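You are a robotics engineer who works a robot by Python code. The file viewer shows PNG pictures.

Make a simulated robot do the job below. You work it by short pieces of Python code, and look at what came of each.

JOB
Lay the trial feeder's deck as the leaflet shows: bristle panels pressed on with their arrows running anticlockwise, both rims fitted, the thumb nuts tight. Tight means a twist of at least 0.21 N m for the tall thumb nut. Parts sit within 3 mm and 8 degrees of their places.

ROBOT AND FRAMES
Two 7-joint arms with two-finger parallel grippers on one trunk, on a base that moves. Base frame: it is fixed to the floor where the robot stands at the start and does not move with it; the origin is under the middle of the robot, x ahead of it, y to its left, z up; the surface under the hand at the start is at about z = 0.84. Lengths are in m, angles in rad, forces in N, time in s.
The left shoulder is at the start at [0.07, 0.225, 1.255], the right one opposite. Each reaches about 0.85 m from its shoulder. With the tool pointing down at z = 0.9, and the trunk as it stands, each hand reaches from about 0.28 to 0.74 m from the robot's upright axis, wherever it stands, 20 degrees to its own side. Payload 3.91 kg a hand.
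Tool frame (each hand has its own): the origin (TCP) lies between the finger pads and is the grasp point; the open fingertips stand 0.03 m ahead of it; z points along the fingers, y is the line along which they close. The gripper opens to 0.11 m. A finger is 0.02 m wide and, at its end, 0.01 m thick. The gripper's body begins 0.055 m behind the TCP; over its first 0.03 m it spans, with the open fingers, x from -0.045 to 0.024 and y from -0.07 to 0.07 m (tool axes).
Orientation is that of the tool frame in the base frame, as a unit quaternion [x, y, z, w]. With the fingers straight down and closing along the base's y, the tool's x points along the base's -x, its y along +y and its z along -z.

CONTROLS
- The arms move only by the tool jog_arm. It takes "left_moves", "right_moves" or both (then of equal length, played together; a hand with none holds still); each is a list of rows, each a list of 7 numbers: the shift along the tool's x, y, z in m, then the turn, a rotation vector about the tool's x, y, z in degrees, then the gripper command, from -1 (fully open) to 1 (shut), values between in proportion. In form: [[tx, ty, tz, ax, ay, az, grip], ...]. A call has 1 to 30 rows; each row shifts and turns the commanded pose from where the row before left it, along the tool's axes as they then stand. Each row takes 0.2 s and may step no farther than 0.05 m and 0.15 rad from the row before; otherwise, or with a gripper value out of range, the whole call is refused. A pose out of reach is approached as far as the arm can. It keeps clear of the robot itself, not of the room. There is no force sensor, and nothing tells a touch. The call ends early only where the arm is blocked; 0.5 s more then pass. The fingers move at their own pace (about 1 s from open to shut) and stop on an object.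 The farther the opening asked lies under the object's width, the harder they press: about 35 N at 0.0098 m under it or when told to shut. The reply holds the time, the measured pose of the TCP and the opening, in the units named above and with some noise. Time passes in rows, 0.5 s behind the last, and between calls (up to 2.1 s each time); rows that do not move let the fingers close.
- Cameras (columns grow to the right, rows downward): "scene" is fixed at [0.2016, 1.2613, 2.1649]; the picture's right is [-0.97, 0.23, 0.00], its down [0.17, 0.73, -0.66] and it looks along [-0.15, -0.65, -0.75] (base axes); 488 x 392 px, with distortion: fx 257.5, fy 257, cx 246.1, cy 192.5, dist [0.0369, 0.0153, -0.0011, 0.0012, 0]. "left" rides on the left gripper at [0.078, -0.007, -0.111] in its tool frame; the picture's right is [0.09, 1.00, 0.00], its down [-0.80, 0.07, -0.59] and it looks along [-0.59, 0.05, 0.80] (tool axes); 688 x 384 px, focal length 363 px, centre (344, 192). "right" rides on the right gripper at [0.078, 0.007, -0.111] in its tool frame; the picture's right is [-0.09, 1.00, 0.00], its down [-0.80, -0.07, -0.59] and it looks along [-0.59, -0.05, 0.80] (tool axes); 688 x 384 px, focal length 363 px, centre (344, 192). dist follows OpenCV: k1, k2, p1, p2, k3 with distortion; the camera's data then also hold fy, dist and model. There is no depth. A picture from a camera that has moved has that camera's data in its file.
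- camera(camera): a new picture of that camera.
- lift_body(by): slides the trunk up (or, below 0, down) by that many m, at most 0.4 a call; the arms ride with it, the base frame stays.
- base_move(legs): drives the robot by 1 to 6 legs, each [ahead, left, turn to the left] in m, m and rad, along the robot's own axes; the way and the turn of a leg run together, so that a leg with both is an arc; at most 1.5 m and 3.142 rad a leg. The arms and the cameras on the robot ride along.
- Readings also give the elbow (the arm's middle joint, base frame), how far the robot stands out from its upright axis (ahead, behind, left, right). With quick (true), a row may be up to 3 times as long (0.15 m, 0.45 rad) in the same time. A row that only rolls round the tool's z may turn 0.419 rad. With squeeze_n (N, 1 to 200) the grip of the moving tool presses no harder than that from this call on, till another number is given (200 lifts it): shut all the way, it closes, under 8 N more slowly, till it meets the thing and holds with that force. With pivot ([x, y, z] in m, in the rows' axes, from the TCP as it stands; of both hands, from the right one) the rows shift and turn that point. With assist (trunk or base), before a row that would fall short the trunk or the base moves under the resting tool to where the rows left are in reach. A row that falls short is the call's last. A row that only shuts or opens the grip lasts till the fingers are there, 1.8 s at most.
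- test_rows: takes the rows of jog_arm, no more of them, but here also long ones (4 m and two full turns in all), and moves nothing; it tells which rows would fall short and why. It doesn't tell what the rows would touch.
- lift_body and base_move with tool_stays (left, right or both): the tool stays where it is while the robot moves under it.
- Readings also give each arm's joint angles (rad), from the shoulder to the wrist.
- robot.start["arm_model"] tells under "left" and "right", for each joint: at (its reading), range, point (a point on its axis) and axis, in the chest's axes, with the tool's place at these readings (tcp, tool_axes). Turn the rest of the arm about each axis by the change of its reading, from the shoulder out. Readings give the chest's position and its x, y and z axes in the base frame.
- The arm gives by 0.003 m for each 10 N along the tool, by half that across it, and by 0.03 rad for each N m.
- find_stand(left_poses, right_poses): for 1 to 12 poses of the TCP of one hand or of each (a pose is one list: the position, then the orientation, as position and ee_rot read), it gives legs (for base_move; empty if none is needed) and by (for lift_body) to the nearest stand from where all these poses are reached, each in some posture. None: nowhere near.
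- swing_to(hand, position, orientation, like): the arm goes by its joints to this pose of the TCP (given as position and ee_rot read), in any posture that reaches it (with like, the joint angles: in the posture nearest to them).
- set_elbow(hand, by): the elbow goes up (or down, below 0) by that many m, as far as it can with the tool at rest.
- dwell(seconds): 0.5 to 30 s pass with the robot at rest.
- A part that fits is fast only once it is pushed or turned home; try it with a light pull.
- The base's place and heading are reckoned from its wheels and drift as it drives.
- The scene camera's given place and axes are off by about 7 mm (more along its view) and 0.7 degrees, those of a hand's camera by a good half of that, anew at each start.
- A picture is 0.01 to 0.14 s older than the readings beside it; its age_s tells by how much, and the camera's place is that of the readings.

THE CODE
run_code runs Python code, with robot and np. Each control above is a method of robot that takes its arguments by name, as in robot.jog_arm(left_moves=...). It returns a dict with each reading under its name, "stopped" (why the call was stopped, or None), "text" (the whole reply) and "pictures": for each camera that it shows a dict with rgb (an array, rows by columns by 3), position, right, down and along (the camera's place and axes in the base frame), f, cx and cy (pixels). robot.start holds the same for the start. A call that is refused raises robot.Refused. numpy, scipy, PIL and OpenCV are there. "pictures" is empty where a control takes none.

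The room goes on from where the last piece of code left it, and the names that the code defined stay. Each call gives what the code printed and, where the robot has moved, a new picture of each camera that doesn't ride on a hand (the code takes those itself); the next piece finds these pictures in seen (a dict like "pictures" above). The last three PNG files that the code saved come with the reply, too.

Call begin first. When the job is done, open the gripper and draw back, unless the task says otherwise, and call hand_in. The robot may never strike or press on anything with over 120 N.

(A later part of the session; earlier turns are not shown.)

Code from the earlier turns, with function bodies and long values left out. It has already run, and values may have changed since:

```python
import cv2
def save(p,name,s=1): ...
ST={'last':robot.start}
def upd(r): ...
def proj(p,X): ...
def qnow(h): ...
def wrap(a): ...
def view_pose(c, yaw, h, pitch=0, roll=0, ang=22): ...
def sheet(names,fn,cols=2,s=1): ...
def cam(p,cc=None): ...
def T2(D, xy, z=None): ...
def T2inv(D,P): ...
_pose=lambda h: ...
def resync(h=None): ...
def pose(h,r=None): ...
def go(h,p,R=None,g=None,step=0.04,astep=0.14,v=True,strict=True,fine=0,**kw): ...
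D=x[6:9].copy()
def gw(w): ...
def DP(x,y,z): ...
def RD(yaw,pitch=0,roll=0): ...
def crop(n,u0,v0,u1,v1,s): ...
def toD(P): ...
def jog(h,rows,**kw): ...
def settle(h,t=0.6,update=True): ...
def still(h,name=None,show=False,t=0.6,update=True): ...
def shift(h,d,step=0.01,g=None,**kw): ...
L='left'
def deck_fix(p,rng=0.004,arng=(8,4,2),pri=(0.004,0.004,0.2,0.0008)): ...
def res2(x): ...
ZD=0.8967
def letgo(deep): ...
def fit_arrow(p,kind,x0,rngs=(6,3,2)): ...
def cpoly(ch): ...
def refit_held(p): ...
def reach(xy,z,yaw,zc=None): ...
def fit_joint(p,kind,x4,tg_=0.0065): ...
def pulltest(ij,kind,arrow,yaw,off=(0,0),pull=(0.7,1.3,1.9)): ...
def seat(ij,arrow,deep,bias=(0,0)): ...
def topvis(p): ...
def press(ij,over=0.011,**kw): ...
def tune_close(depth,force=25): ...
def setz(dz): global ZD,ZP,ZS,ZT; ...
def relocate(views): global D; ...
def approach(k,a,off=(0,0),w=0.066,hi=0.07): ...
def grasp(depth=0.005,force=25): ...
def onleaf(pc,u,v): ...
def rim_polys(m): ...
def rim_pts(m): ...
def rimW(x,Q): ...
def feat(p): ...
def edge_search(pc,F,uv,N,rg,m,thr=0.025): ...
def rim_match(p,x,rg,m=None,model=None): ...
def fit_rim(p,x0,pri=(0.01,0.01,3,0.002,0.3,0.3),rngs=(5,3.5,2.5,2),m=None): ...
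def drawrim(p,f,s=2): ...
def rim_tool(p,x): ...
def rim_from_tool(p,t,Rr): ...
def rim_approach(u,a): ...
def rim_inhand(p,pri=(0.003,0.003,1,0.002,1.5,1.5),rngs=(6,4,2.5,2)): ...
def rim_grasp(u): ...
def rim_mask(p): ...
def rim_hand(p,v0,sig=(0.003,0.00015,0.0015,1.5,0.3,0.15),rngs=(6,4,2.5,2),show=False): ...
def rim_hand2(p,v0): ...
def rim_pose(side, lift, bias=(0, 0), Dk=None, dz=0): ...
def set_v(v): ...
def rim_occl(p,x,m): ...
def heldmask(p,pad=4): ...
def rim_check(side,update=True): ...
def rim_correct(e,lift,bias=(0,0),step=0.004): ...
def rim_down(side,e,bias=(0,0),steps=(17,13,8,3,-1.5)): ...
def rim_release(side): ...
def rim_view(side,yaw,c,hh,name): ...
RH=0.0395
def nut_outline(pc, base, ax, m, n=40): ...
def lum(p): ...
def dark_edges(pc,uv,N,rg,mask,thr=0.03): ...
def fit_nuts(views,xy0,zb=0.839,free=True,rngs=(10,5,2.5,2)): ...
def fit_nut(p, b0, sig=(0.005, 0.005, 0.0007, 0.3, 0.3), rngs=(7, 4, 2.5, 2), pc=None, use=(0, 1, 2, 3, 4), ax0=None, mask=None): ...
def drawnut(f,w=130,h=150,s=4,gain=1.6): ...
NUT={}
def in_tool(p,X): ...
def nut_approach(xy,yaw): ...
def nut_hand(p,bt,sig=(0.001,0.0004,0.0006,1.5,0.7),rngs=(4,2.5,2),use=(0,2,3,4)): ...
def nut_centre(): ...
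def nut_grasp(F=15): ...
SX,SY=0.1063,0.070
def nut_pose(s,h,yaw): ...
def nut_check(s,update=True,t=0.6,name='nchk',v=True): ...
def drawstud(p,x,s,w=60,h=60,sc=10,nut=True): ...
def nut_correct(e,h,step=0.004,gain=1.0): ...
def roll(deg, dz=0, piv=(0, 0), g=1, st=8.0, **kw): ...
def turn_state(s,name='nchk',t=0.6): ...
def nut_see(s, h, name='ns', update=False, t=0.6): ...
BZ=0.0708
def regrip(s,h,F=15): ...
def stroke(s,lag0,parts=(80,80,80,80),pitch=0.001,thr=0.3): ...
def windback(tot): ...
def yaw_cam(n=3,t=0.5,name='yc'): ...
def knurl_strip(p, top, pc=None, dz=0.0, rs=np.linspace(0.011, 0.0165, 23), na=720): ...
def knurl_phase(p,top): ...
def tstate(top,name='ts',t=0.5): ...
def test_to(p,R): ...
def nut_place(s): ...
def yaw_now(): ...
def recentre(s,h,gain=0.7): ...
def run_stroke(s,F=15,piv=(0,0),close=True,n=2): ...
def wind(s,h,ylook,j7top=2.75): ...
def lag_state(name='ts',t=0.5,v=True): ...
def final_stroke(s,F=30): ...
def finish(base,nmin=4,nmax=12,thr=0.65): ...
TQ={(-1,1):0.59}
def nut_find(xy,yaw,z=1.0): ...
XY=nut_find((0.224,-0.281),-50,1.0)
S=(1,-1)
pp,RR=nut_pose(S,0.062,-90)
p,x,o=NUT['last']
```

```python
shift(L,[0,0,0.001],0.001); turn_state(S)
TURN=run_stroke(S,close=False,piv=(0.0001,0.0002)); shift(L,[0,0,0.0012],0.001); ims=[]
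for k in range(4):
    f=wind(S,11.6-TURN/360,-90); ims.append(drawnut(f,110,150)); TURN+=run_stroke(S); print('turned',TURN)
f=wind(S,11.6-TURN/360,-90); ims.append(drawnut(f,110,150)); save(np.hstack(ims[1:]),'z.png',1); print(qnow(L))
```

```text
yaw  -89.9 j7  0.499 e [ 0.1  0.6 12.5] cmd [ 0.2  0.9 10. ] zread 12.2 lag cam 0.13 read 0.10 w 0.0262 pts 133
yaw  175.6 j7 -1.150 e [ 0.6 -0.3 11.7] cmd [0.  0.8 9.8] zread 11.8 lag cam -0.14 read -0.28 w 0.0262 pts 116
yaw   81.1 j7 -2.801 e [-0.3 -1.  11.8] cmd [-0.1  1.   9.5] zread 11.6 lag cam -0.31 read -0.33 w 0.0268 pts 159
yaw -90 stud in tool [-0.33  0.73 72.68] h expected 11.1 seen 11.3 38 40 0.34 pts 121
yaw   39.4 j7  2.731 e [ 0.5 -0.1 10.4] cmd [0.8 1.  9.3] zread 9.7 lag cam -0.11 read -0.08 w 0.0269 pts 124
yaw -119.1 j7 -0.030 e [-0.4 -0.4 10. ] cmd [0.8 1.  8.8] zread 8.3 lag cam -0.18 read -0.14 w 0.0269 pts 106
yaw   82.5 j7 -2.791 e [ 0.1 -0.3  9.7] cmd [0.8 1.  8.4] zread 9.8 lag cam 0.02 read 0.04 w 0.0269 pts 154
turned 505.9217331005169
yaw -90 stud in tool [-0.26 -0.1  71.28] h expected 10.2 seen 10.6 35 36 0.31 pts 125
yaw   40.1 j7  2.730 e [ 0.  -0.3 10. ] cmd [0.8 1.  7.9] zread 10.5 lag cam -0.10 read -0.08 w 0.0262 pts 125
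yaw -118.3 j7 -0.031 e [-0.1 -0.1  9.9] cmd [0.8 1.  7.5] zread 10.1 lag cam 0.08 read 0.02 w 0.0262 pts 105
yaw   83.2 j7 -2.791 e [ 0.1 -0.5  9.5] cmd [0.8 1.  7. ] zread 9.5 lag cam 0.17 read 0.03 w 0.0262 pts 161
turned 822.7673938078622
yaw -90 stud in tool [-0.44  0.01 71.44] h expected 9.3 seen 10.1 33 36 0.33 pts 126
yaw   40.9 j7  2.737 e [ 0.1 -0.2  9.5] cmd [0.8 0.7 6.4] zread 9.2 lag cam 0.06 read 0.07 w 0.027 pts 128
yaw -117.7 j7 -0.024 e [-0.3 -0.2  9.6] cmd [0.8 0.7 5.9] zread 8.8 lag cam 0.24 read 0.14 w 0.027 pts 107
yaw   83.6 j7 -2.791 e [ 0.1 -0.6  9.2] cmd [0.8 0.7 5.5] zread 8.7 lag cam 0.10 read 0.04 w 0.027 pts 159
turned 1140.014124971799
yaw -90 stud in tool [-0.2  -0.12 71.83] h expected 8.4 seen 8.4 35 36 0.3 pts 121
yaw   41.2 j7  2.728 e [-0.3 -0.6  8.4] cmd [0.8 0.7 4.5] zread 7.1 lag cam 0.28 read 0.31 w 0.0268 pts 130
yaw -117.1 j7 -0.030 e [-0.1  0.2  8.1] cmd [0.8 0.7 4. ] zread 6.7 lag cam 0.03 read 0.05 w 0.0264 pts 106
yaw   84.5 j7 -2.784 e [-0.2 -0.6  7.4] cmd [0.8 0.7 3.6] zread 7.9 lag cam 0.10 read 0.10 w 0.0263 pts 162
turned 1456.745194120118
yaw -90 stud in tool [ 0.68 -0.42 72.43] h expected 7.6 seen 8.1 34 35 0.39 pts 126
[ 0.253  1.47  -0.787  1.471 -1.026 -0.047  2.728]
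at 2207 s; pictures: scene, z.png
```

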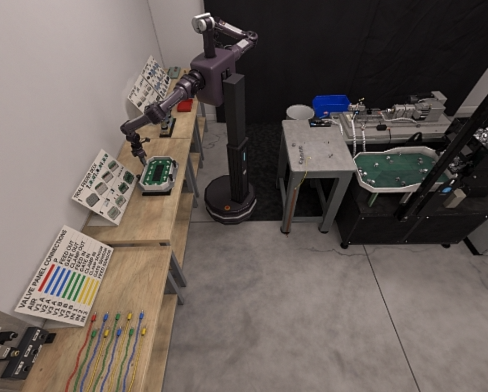

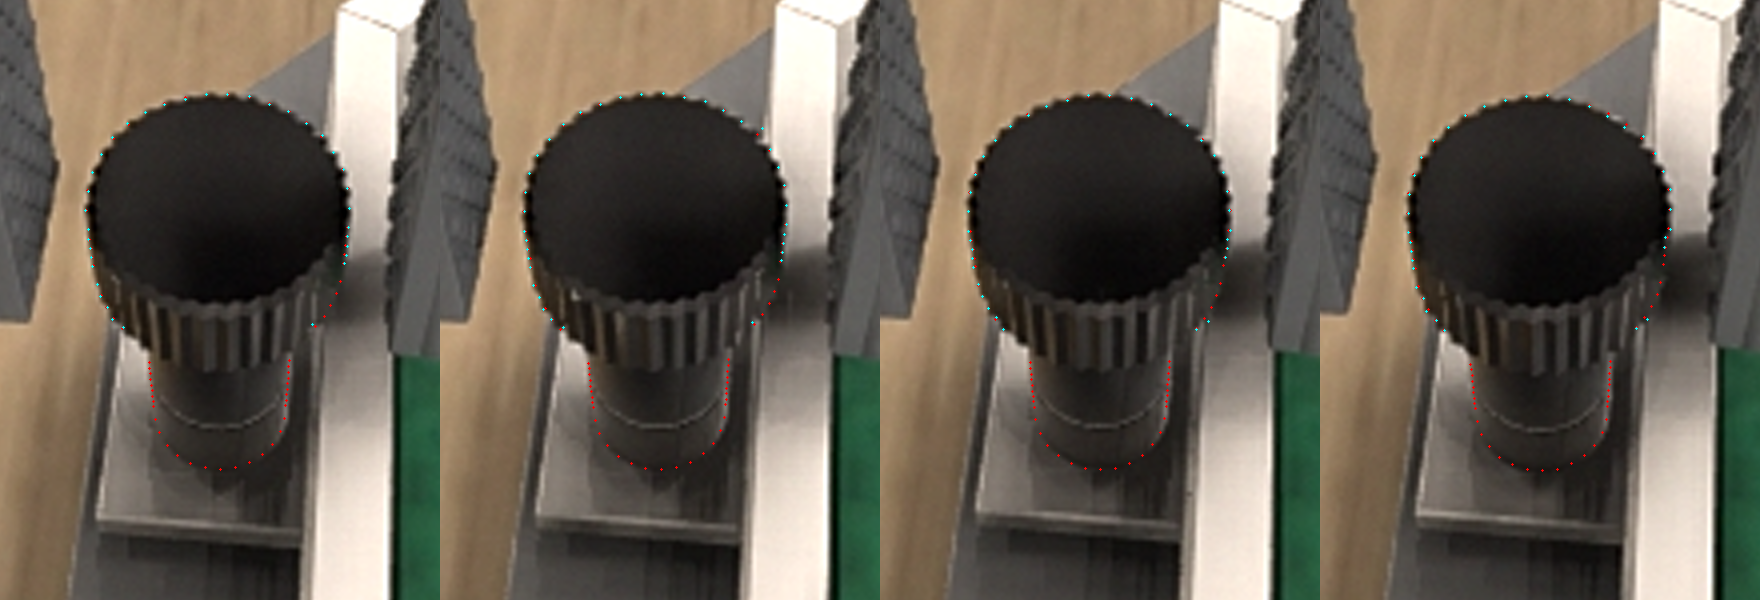

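```python
def final_stroke(s,F=30,base=None):
    b0=lag_state() if base is None else base
    jog(L,[[0,0,0,0,0,0,1]],squeeze_n=F); NUT['bt']=np.array([0,0,BZ]); lag_state(t=0.9); tot=0
    while qnow(L)[6]>-2.0:
        roll(12,0.001*12/360); tot+=12; l=lag_state()
        if l-b0>0.55: print('resistance after',tot,'base',b0); return tot,b0,True
    return tot,b0,False
tot,base,res=final_stroke(S,base=0.05); TURN+=tot; print(TURN,res)
if res: TQ[S]=finish(base)
print(TQ,qnow(L))
```

```text
cmd    42.0 lag cam -0.12 read -0.22 j7  2.731 knurl -0.75 (0.040) w 0.0267 z 6.6 pts 122
cmd    30.0 lag cam  0.41 read  0.46 j7  2.532 knurl -0.83 (0.047) w 0.0267 z 6.6 pts 119
cmd    18.0 lag cam -0.02 read -0.08 j7  2.314 knurl -1.14 (0.034) w 0.0267 z 6.5 pts 108
cmd     6.0 lag cam  0.16 read  0.11 j7  2.108 knurl -1.34 (0.049) w 0.0267 z 6.3 pts 97
cmd    -6.0 lag cam  0.39 read  0.21 j7  1.902 knurl -1.03 (0.054) w 0.0267 z 6.6 pts 61
cmd   -18.0 lag cam  0.37 read  0.22 j7  1.693 knurl -1.16 (0.060) w 0.0267 z 7.0 pts 45
cmd   -30.0 lag cam  0.27 read  0.11 j7  1.485 knurl -1.37 (0.059) w 0.0267 z 6.7 pts 51
cmd   -42.0 lag cam  0.18 read  0.11 j7  1.276 knurl -1.43 (0.061) w 0.0267 z 6.9 pts 62
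cmd   -54.0 lag cam  0.32 read  0.34 j7  1.070 knurl -1.49 (0.049) w 0.0267 z 6.8 pts 89
cmd   -66.0 lag cam  0.25 read  0.21 j7  0.860 knurl -1.71 (0.050) w 0.0267 z 7.0 pts 107
cmd   -78.0 lag cam  0.13 read -0.04 j7  0.648 knurl -1.87 (0.051) w 0.0267 z 6.8 pts 113
cmd   -90.0 lag cam  0.46 read  0.42 j7  0.445 knurl -2.64 (0.039) w 0.0266 z 6.7 pts 127
cmd  -102.0 lag cam  0.40 read  0.33 j7  0.237 knurl  3.69 (0.014) w 0.0266 z 6.7 pts 133
cmd  -114.0 lag cam  0.45 read  0.47 j7  0.030 knurl  4.24 (0.057) w 0.0260 z 6.7 pts 101
cmd  -126.0 lag cam  0.36 read  0.15 j7 -0.182 knurl -2.85 (0.035) w 0.0260 z 7.1 pts 89
cmd  -138.0 lag cam  0.68 read  0.62 j7 -0.386 knurl  4.97 (0.033) w 0.0263 z 6.9 pts 106
resistance after 180 base 0.05
1636.745194120118 True
cmd  -141.5 lag cam  0.85 read  0.70 j7 -0.445 knurl  3.18 (0.010) w 0.0263 z 6.9 pts 116
cmd  -145.0 lag cam  0.67 read  0.47 j7 -0.508 knurl  1.03 (0.023) w 0.0266 z 6.8 pts 121
cmd  -148.5 lag cam  0.65 read  0.60 j7 -0.571 knurl -1.54 (0.014) w 0.0266 z 6.9 pts 123
cmd  -152.0 lag cam  0.46 read  0.38 j7 -0.634 knurl -3.54 (0.019) w 0.0266 z 6.9 pts 122
cmd  -155.5 lag cam  0.39 read  0.19 j7 -0.695 knurl  3.30 (0.005) w 0.0264 z 7.0 pts 122
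cmd  -159.0 lag cam  0.89 read  0.70 j7 -0.749 knurl  0.27 (0.007) w 0.0264 z 7.0 pts 114
yaw [-158.158 -158.163] j7 [np.float64(-0.75), np.float64(-0.75)] w 0.0264 pos [106.9 -69.5 973.4] q [ 0.389  1.484 -0.942  1.478 -1.007 -0.031]
yaw [-158.84  -158.825] j7 [np.float64(-0.761), np.float64(-0.761)] w 0.0372 pos [107.2 -69.4 973.3] q [ 0.389  1.484 -0.944  1.478 -1.005 -0.031]
spring-back 0.672 deg -> 0.39 Nm; j7 0.011 rad
{(-1, 1): 0.59, (1, 1): np.float64(0.5745242059545749), (-1, -1): np.float64(0.5954822933042471), (1, -1): np.float64(0.3907362053096694)} [ 0.389  1.484 -0.944  1.478 -1.005 -0.031 -0.761]
at 2237 s; pictures: scene
```

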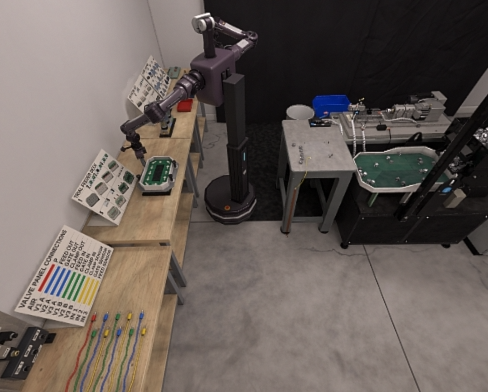

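```python
f=recentre(S,7.0); b0=lag_state()
jog(L,[[0,0,0,0,0,0,1]],squeeze_n=35); lag_state(t=0.9)
TQ[S]=finish(b0,nmin=4,nmax=14,thr=0.8); print(TQ,qnow(L))
```

```text
yaw -159 stud in tool [-0.96  0.12 70.71] h expected 7.0 seen 8.7 24 25 0.33 pts 115
cmd  -159.0 lag cam  0.20 read  0.13 j7 -0.759 knurl -0.80 (0.036) w 0.0372 z 7.2 pts 115
cmd  -159.0 lag cam  0.21 read  0.13 j7 -0.759 knurl  2.31 (0.041) w 0.0263 z 7.2 pts 107
cmd  -162.5 lag cam  0.38 read  0.19 j7 -0.819 knurl -2.54 (0.025) w 0.0260 z 7.3 pts 103
cmd  -166.0 lag cam  0.95 read  0.82 j7 -0.864 knurl -3.46 (0.028) w 0.0260 z 7.3 pts 80
cmd  -169.5 lag cam  0.80 read  0.77 j7 -0.929 knurl  0.44 (0.011) w 0.0260 z 7.7 pts 97
cmd  -173.0 lag cam  1.11 read  1.06 j7 -0.990 knurl  2.79 (0.005) w 0.0261 z 7.5 pts 121
yaw [-172.083 -172.219] j7 [np.float64(-0.993), np.float64(-0.995)] w 0.0261 pos [106.3 -69.6 973.9] q [ 0.394  1.485 -0.953  1.478 -1.004 -0.024]
yaw [-172.788 -172.774] j7 [np.float64(-0.997), np.float64(-0.997)] w 0.0369 pos [105.9 -69.8 973.7] q [ 0.393  1.491 -0.955  1.489 -0.997 -0.037]
spring-back 0.631 deg -> 0.37 Nm; j7 0.002 rad
{(-1, 1): 0.59, (1, 1): np.float64(0.5745242059545749), (-1, -1): np.float64(0.5954822933042471), (1, -1): np.float64(0.3668722330707408)} [ 0.393  1.491 -0.955  1.489 -0.997 -0.037 -0.997]
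at 2248 s; pictures: scene
```

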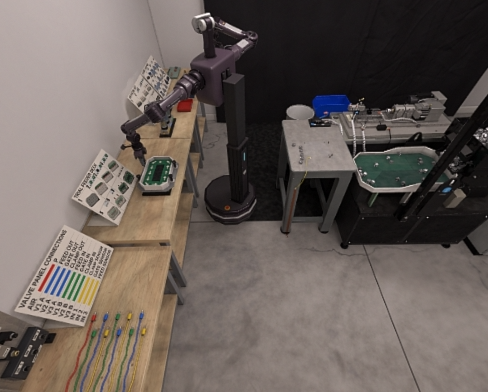

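```python
shift(L,[0,0,0.07],0.012); settle(L); resync(L)
go(L,DP(0.11,-0.22,1.05),RD(150),g=gw(0.06)); go(L,DP(0.12,-0.23,1.03),RD(95))
R=RD(95,40); p=DP(0.122,-0.225,0.925); print(test_to(p,R))
R=RD(85,40); p=DP(-0.122,-0.225,0.925); print(test_to(p,R))
```

```text
large deviation [-1.8  0.1  6.1]
left [ 0.5618 -0.3978  1.05  ] dev [ 1.2 -0.8 -0.3] rdev [-0.   -0.   -0.07] w 0.0601 q [ 0.77  1.29 -0.98  1.69 -1.4  -0.22 -1.29]
left [ 0.5691 -0.4099  1.03  ] dev [-0.1  0.3 -1.5] rdev [ 0.01  0.16 -0.21] w 0.0601 q [ 0.81  1.23 -1.06  1.61 -1.36 -0.24 -2.28]
every row is in reach
every row is in reach
at 2253 s; pictures: scene
```

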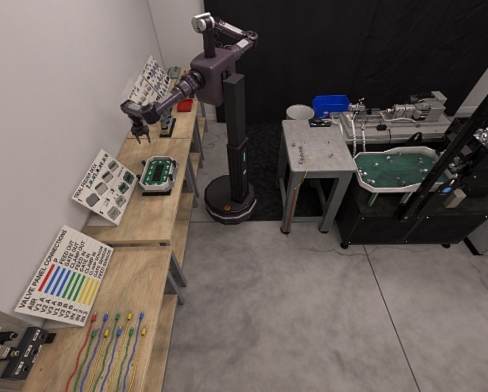

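```python
ims=[]
for nm,xx,yw,s in [('low4',0.122,95,(1,-1)),('low3',-0.122,85,(-1,-1))]:
    R=RD(yw,40); go(L,DP(xx,-0.235,0.99),R,step=0.03); go(L,DP(xx,-0.225,0.925),R,step=0.02); pp=still(L,nm)
    c=proj(cam(pp),DP(s[0]*SX,s[1]*SY,ZD+0.015))[0]; u,v=688-int(c[0]),384-int(c[1]); ims.append(np.clip(crop(nm,u-45,v-45,u+45,v+35,8)*1.4,0,255).astype(np.uint8))
    go(L,DP(xx,-0.235,0.99),R,step=0.03,v=False)
sheet(['low4','low3'],'a.png',2,1.3); save(np.hstack(ims),'z.png',1)
```

```text
left [ 0.5698 -0.4152  0.99  ] dev [ 1.1  0.  -2.5] rdev [-0.17  0.4   0.21] w 0.0601 q [ 1.47  0.52 -2.31  1.16 -1.46  0.01 -1.88]
left [ 0.5722 -0.4055  0.925 ] dev [ 1.3 -0.4 -0.7] rdev [-0.17  0.4   0.21] w 0.0601 q [ 1.3   0.43 -2.34  0.94 -1.35  0.02 -1.93]
left [ 0.3329 -0.3567  0.99  ] dev [-0.8  2.2 -1.7] rdev [ 0.03 -0.36 -0.14] w 0.0601 q [ 1.48  0.4  -2.48  2.05 -1.4  -0.18 -1.04]
left [ 0.3353 -0.347   0.925 ] dev [-0.2  0.9 -0.6] rdev [ 0.24 -0.22 -0.17] w 0.0601 q [ 1.32  0.35 -2.53  1.83 -1.29 -0.24 -1.13]
at 2265 s; pictures: scene, a.png, z.png
```

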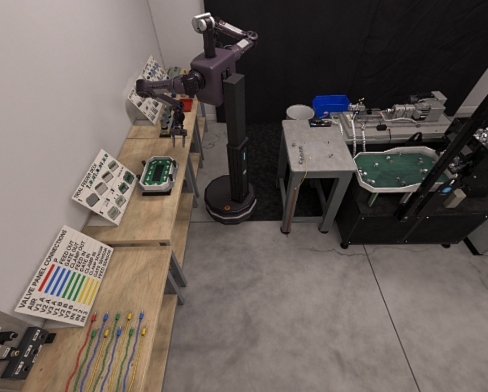

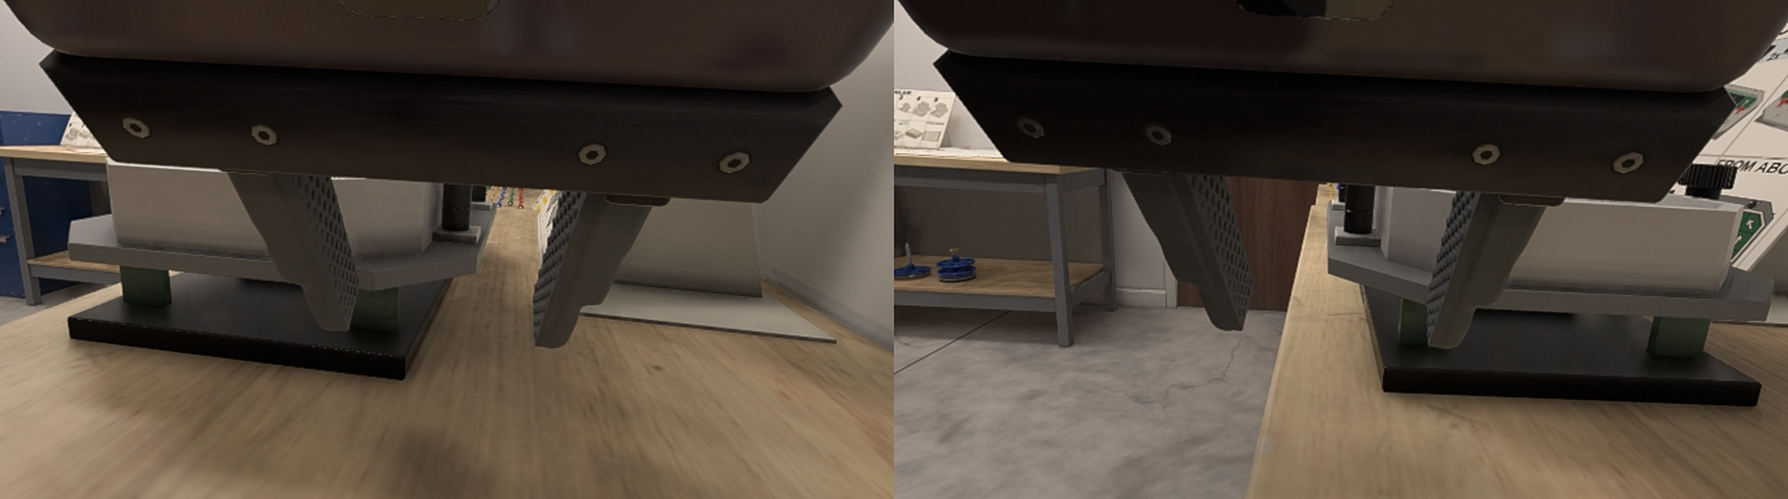

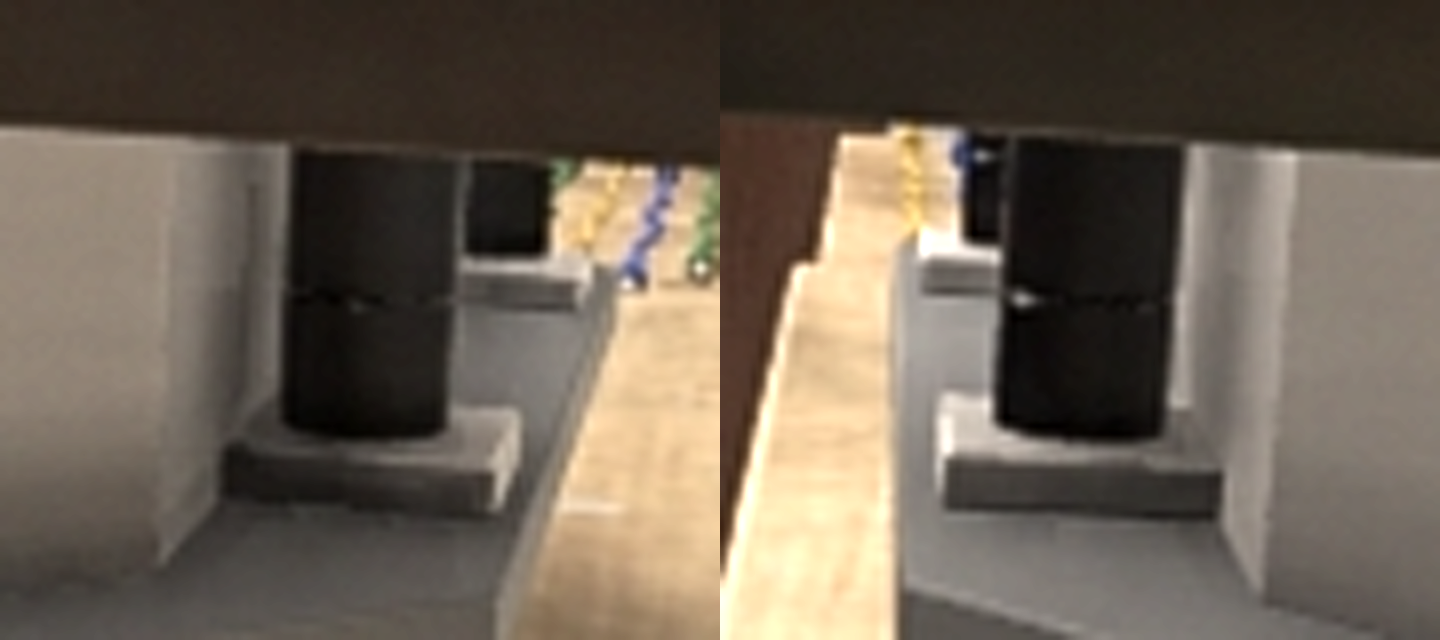

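```python
go(L,DP(-0.10,-0.22,1.05),RD(120),g=-1); go(L,DP(-0.06,-0.15,1.07),RD(-130)); go(L,DP(-0.06,-0.08,1.09),RD(-40))
p,R=view_pose(DP(0.0,0.0,0.92),D[2]-10,0.33,12,0,20); print(toD(p)[:2],p[2],test_to(p,R))
go(L,p,R); pp=still(L,'fin1'); x,o=deck_fix(pp,pri=(0.004,0.004,0.4,0.0015)); print(o)
for sd in (-1,1):
    f=fit_rim(pp,np.r_[T2(x[:3],[0,sd*0.0005])[0],x[2]+(0 if sd>0 else 180),ZD+RH+x[3],0,0],(0.003,0.003,1,0.003,1,1),(4,2.5,2)); xr=f['x']
    print('side',sd,'origin',(T2inv(x[:3],xr[:2])[0]*1000).round(2),'top over deck %.1f'%((xr[3]-ZD-x[3])*1000),'yaw %.2f'%wrap(xr[2]-x[2]-(0 if sd>0 else 180)),'tilt',xr[4:].round(2),f['inl'],f['n'],f['rms'])
save(np.ascontiguousarray(pp['rgb'][::-1,::-1]),'a.png',2)
p,R=view_pose(DP(0.12,0.03,0.92),D[2]-5,0.33,25,0,20); print(toD(p)[:2],p[2],test_to(p,R))
go(L,p,R); pp=still(L,'fin2'); save(np.ascontiguousarray(pp['rgb'][::-1,::-1]),'b.png',2)
```

```text
left [ 0.3579 -0.3474  1.05  ] dev [ 0.8  0.1 -0.8] rdev [ 0.02 -0.16 -0.28] w 0.1097 q [ 1.65  1.66 -2.23  2.42 -1.17 -0.44 -1.47]
left [ 0.4135 -0.289   1.07  ] dev [-0.7  0.3 -1.4] rdev [ 0.    0.   -0.02] w 0.1097 q [ 1.6   1.93 -2.01  2.32 -1.26 -0.29  0.13]
left [ 0.4303 -0.2211  1.09  ] dev [0.6 1.  0. ] rdev [ 0.05 -0.15 -0.13] w 0.1097 q [ 1.39  2.13 -1.77  2.26 -1.23 -0.16  1.46]
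[-0.1052  0.0186] 1.1576427282023327 left hand would fall short: row 3 (row 3: joint 2 at its end (1 is at the shoulder); short by 0.021 m and 0.087 rad; another posture of the arm reaches the last pose; with assist the robot looks for a place from which the rows are in reach)
STOP None ['left hand out of reach, approached as far as the arm can: row 6 (row 6: joint 2 at its end (1 is at the shoulder); short by 0.02 m and 0.087 rad)']
!! [0.4139, -0.1335, 1.1444] [0.983, 2.588, -1.625, 2.321, -0.782, 0.117, 1.567]
Traceback (most recent call last):
  File "code169", line 3, in <module>
    go(L,p,R); pp=still(L,'fin1'); x,o=deck_fix(pp,pri=(0.004,0.004,0.4,0.0015)); print(o)
    ~~^^^^^^^
  File "code23", line 40, in go
    if strict: raise Bad()
               ^^^^^^^^^^^
Bad
at 2275 s; pictures: scene
```

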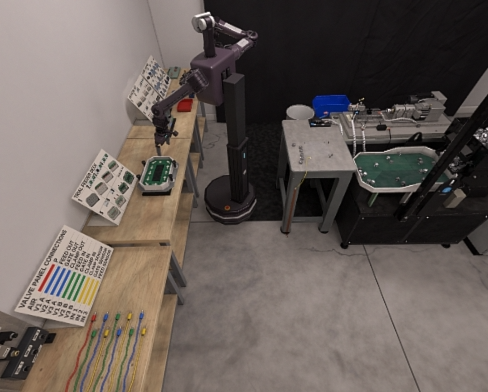

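```python
pp=still(L,'fin1'); x,o=deck_fix(pp,pri=(0.004,0.004,0.4,0.0015)); print(o)
for sd in (-1,1):
    f=fit_rim(pp,np.r_[T2(x[:3],[0,sd*0.0005])[0],x[2]+(0 if sd>0 else 180),ZD+RH+x[3],0,0],(0.003,0.003,1,0.003,1,1),(4,2.5,2)); xr=f['x']
    print('side',sd,'origin',(T2inv(x[:3],xr[:2])[0]*1000).round(2),'top over deck %.1f'%((xr[3]-ZD-x[3])*1000),'yaw %.2f'%wrap(xr[2]-x[2]-(0 if sd>0 else 180)),'tilt',xr[4:].round(2),f['inl'],f['n'],f['rms'])
save(np.ascontiguousarray(pp['rgb'][::-1,::-1]),'a.png',2)
p,R=view_pose(DP(0.10,-0.02,0.92),D[2]+5,0.31,14,0,22); t=test_to(p,R); print(toD(p)[:2],p[2],t)
if t.startswith('every'):
    go(L,p,R); pp=still(L,'fin2'); save(np.ascontiguousarray(pp['rgb'][::-1,::-1]),'b.png',2)
```

```text
[((1, 0), 'arrow', 32, 0.42), ((1, 1), 'arrow', 32, 0.43), ((1, -1), 'arrow', 32, 0.44), ((1, 2), 'arrow', 31, 0.31), ((1, -2), 'arrow', 22, 0.28), ((0, -2), 'arrow', 32, 0.37), ((0, 2), 'arrow', 32, 0.37), ((-1, 2), 'arrow', 26, 0.3), ((-1, 1), 'arrow', 32, 0.37), ((-1, 0), 'arrow', 32, 0.34), ((-1, -1), 'arrow', 32, 0.35), ((-1, -2), 'arrow', 33, 0.23)]
side -1 origin [ 0.79 -0.55] top over deck 39.9 yaw 0.03 tilt [-0.04  0.14] 158 160 0.28
side 1 origin [0.43 0.87] top over deck 39.5 yaw 0.05 tilt [-0.1  -0.09] 97 99 0.22
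[-0.0222 -0.0307] 1.1411670822401385 every row is in reach
left [ 0.4788 -0.1823  1.1412] dev [-0.3 -0.6 -0.5] rdev [ 0.14 -0.18  0.11] w 0.1097 q [ 1.02  2.35 -1.5   2.3  -0.86 -0.07  2.12]
at 2278 s; pictures: scene, a.png, b.png
```

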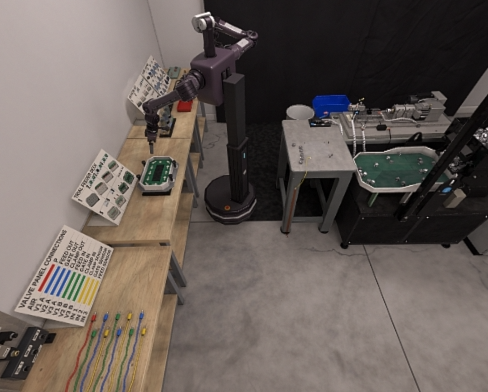

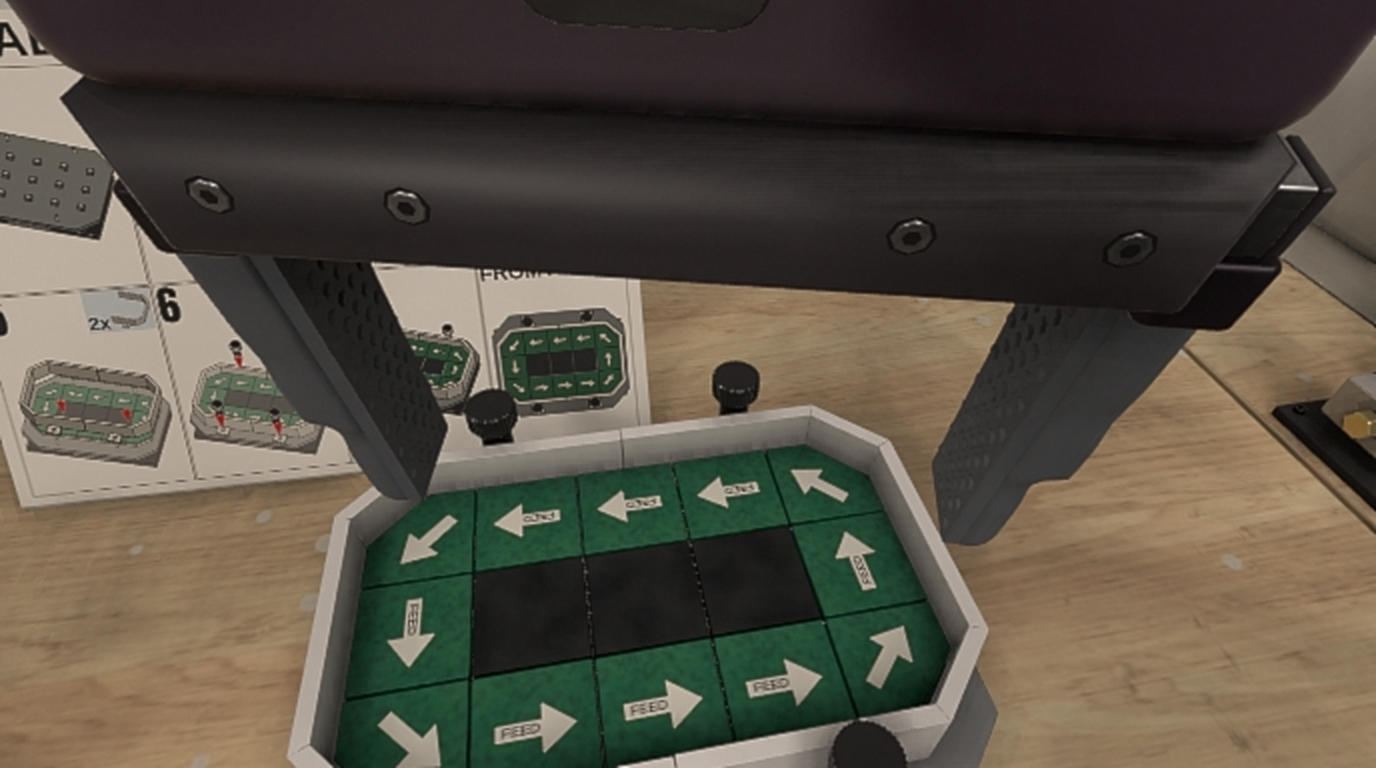

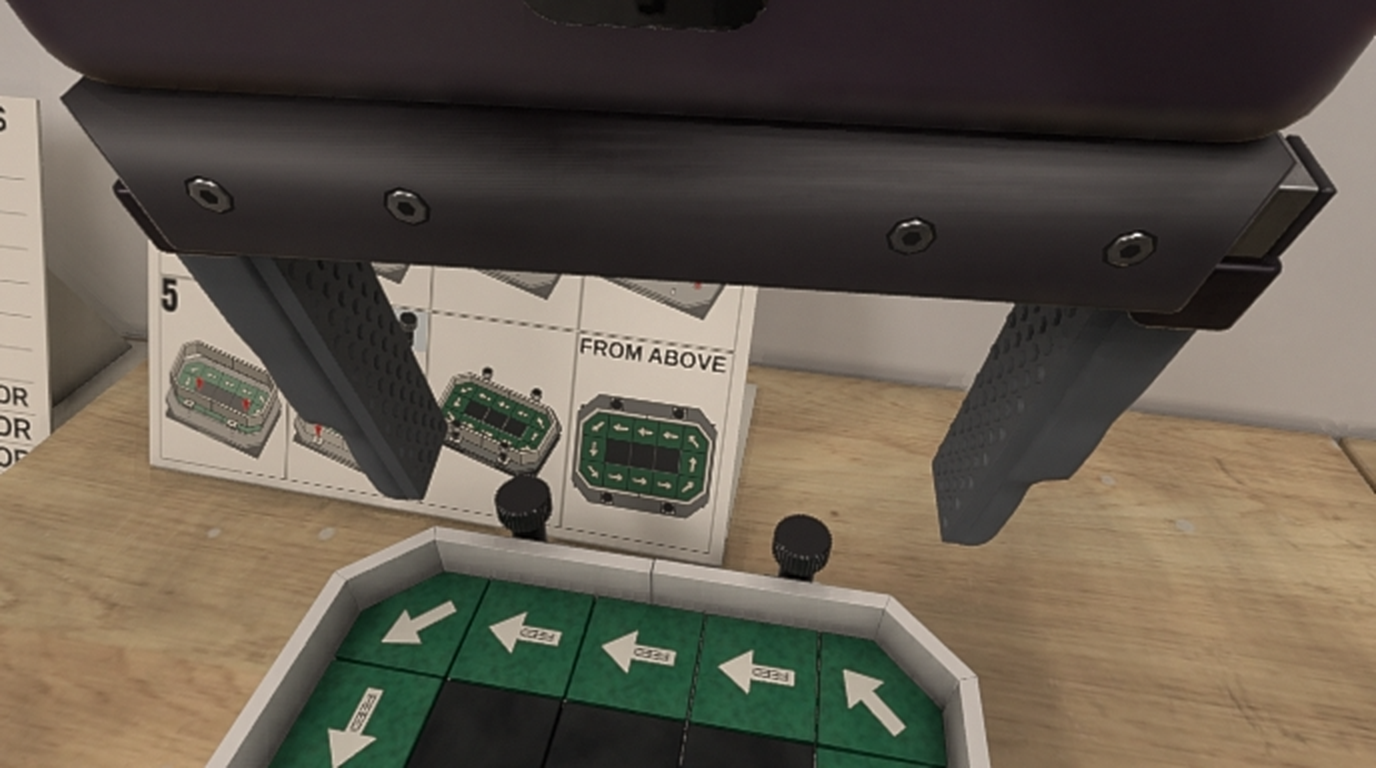

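```python
p=DP(-0.04,-0.27,1.15); R=RD(-50,20); t=test_to(p,R); print(t)
if t.startswith('every'): go(L,p,R,g=-1)
r=upd(robot.dwell(seconds=3)); print(r['left_gripper_width'],r['right_gripper_width'],toD(_pose(L)[0])[:2],_pose(L)[0][2])
sc=robot.camera(camera='scene')['pictures']['scene']['rgb']; s0=robot.start['pictures']['scene']['rgb']
save(np.hstack([cv2.resize(a[40:392,0:260],None,fx=3,fy=3,interpolation=cv2.INTER_CUBIC) for a in (s0,sc)]),'z.png',1)
```

```text
left hand would fall short: row 4 (row 4: joint 4, 5 at its end (1 is at the shoulder); short by 0.041 m and 0.157 rad; the last pose is in reach with the trunk moved by -0.25 m; with assist the robot looks for a place from which the rows are in reach)
0.1097 0.1099 [-0.022  -0.0313] 1.1405
at 2281 s; pictures: scene, z.png
```

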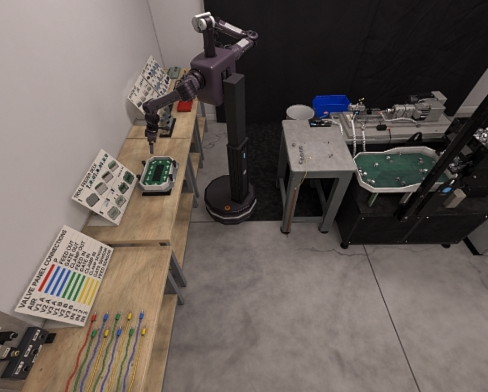

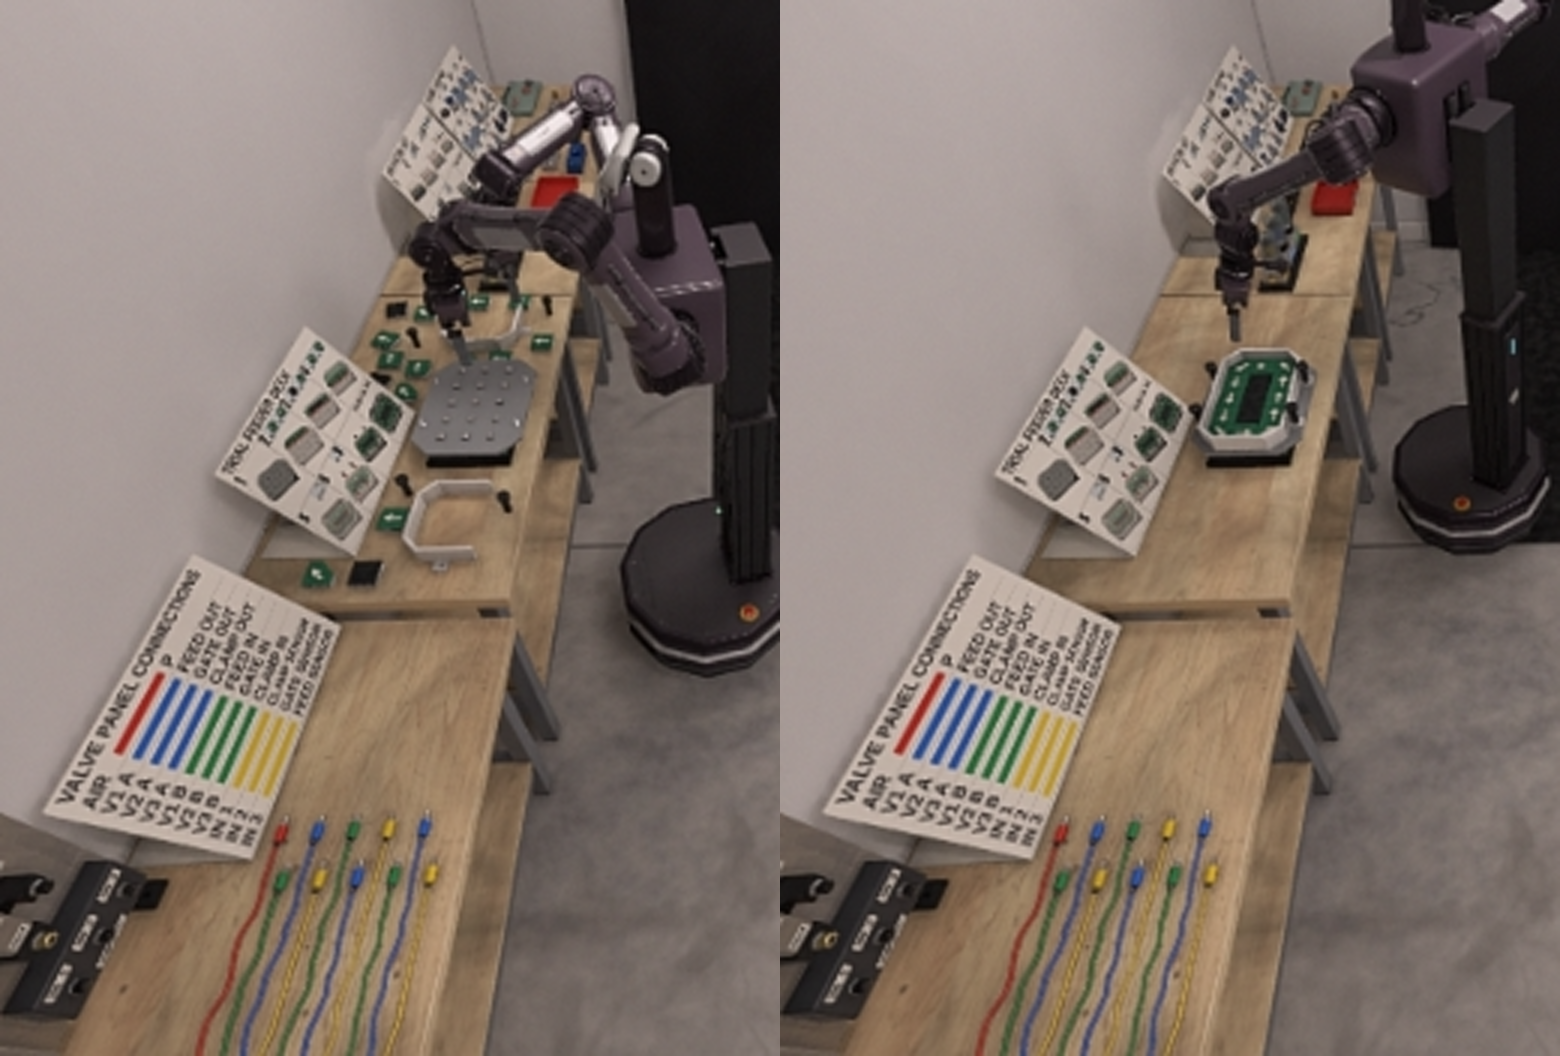

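```python
for p,R in [(DP(0.10,-0.28,1.15),RD(-20,25)),(DP(0.10,-0.27,1.13),RD(-20,25)),(DP(0.12,-0.25,1.12),RD(-10,25))]:
    t=test_to(p,R); print(t)
    if t.startswith('every'): go(L,p,R,g=-1); break
r=upd(robot.dwell(seconds=3)); print(r['left_gripper_width'],r['right_gripper_width'],toD(_pose(L)[0])[:2],_pose(L)[0][2])
```

```text
every row is in reach
left [ 0.5377 -0.4536  1.15  ] dev [-1.   0.9  0.5] rdev [ 0.19  0.18 -0.05] w 0.1097 q [ 1.01  1.53 -1.13  2.2  -1.16 -0.4   2.29]
0.1097 0.1099 [ 0.099  -0.2791] 1.1502
at 2286 s; pictures: scene
```

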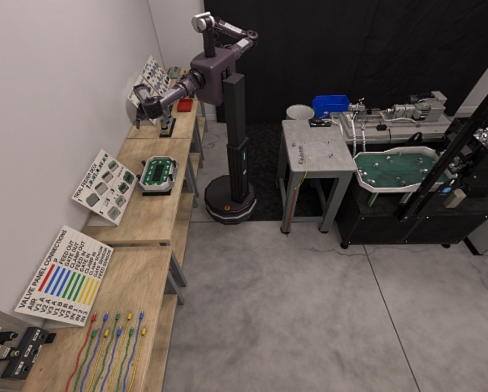

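Request:
hand_in()

```text
Handed in.
```

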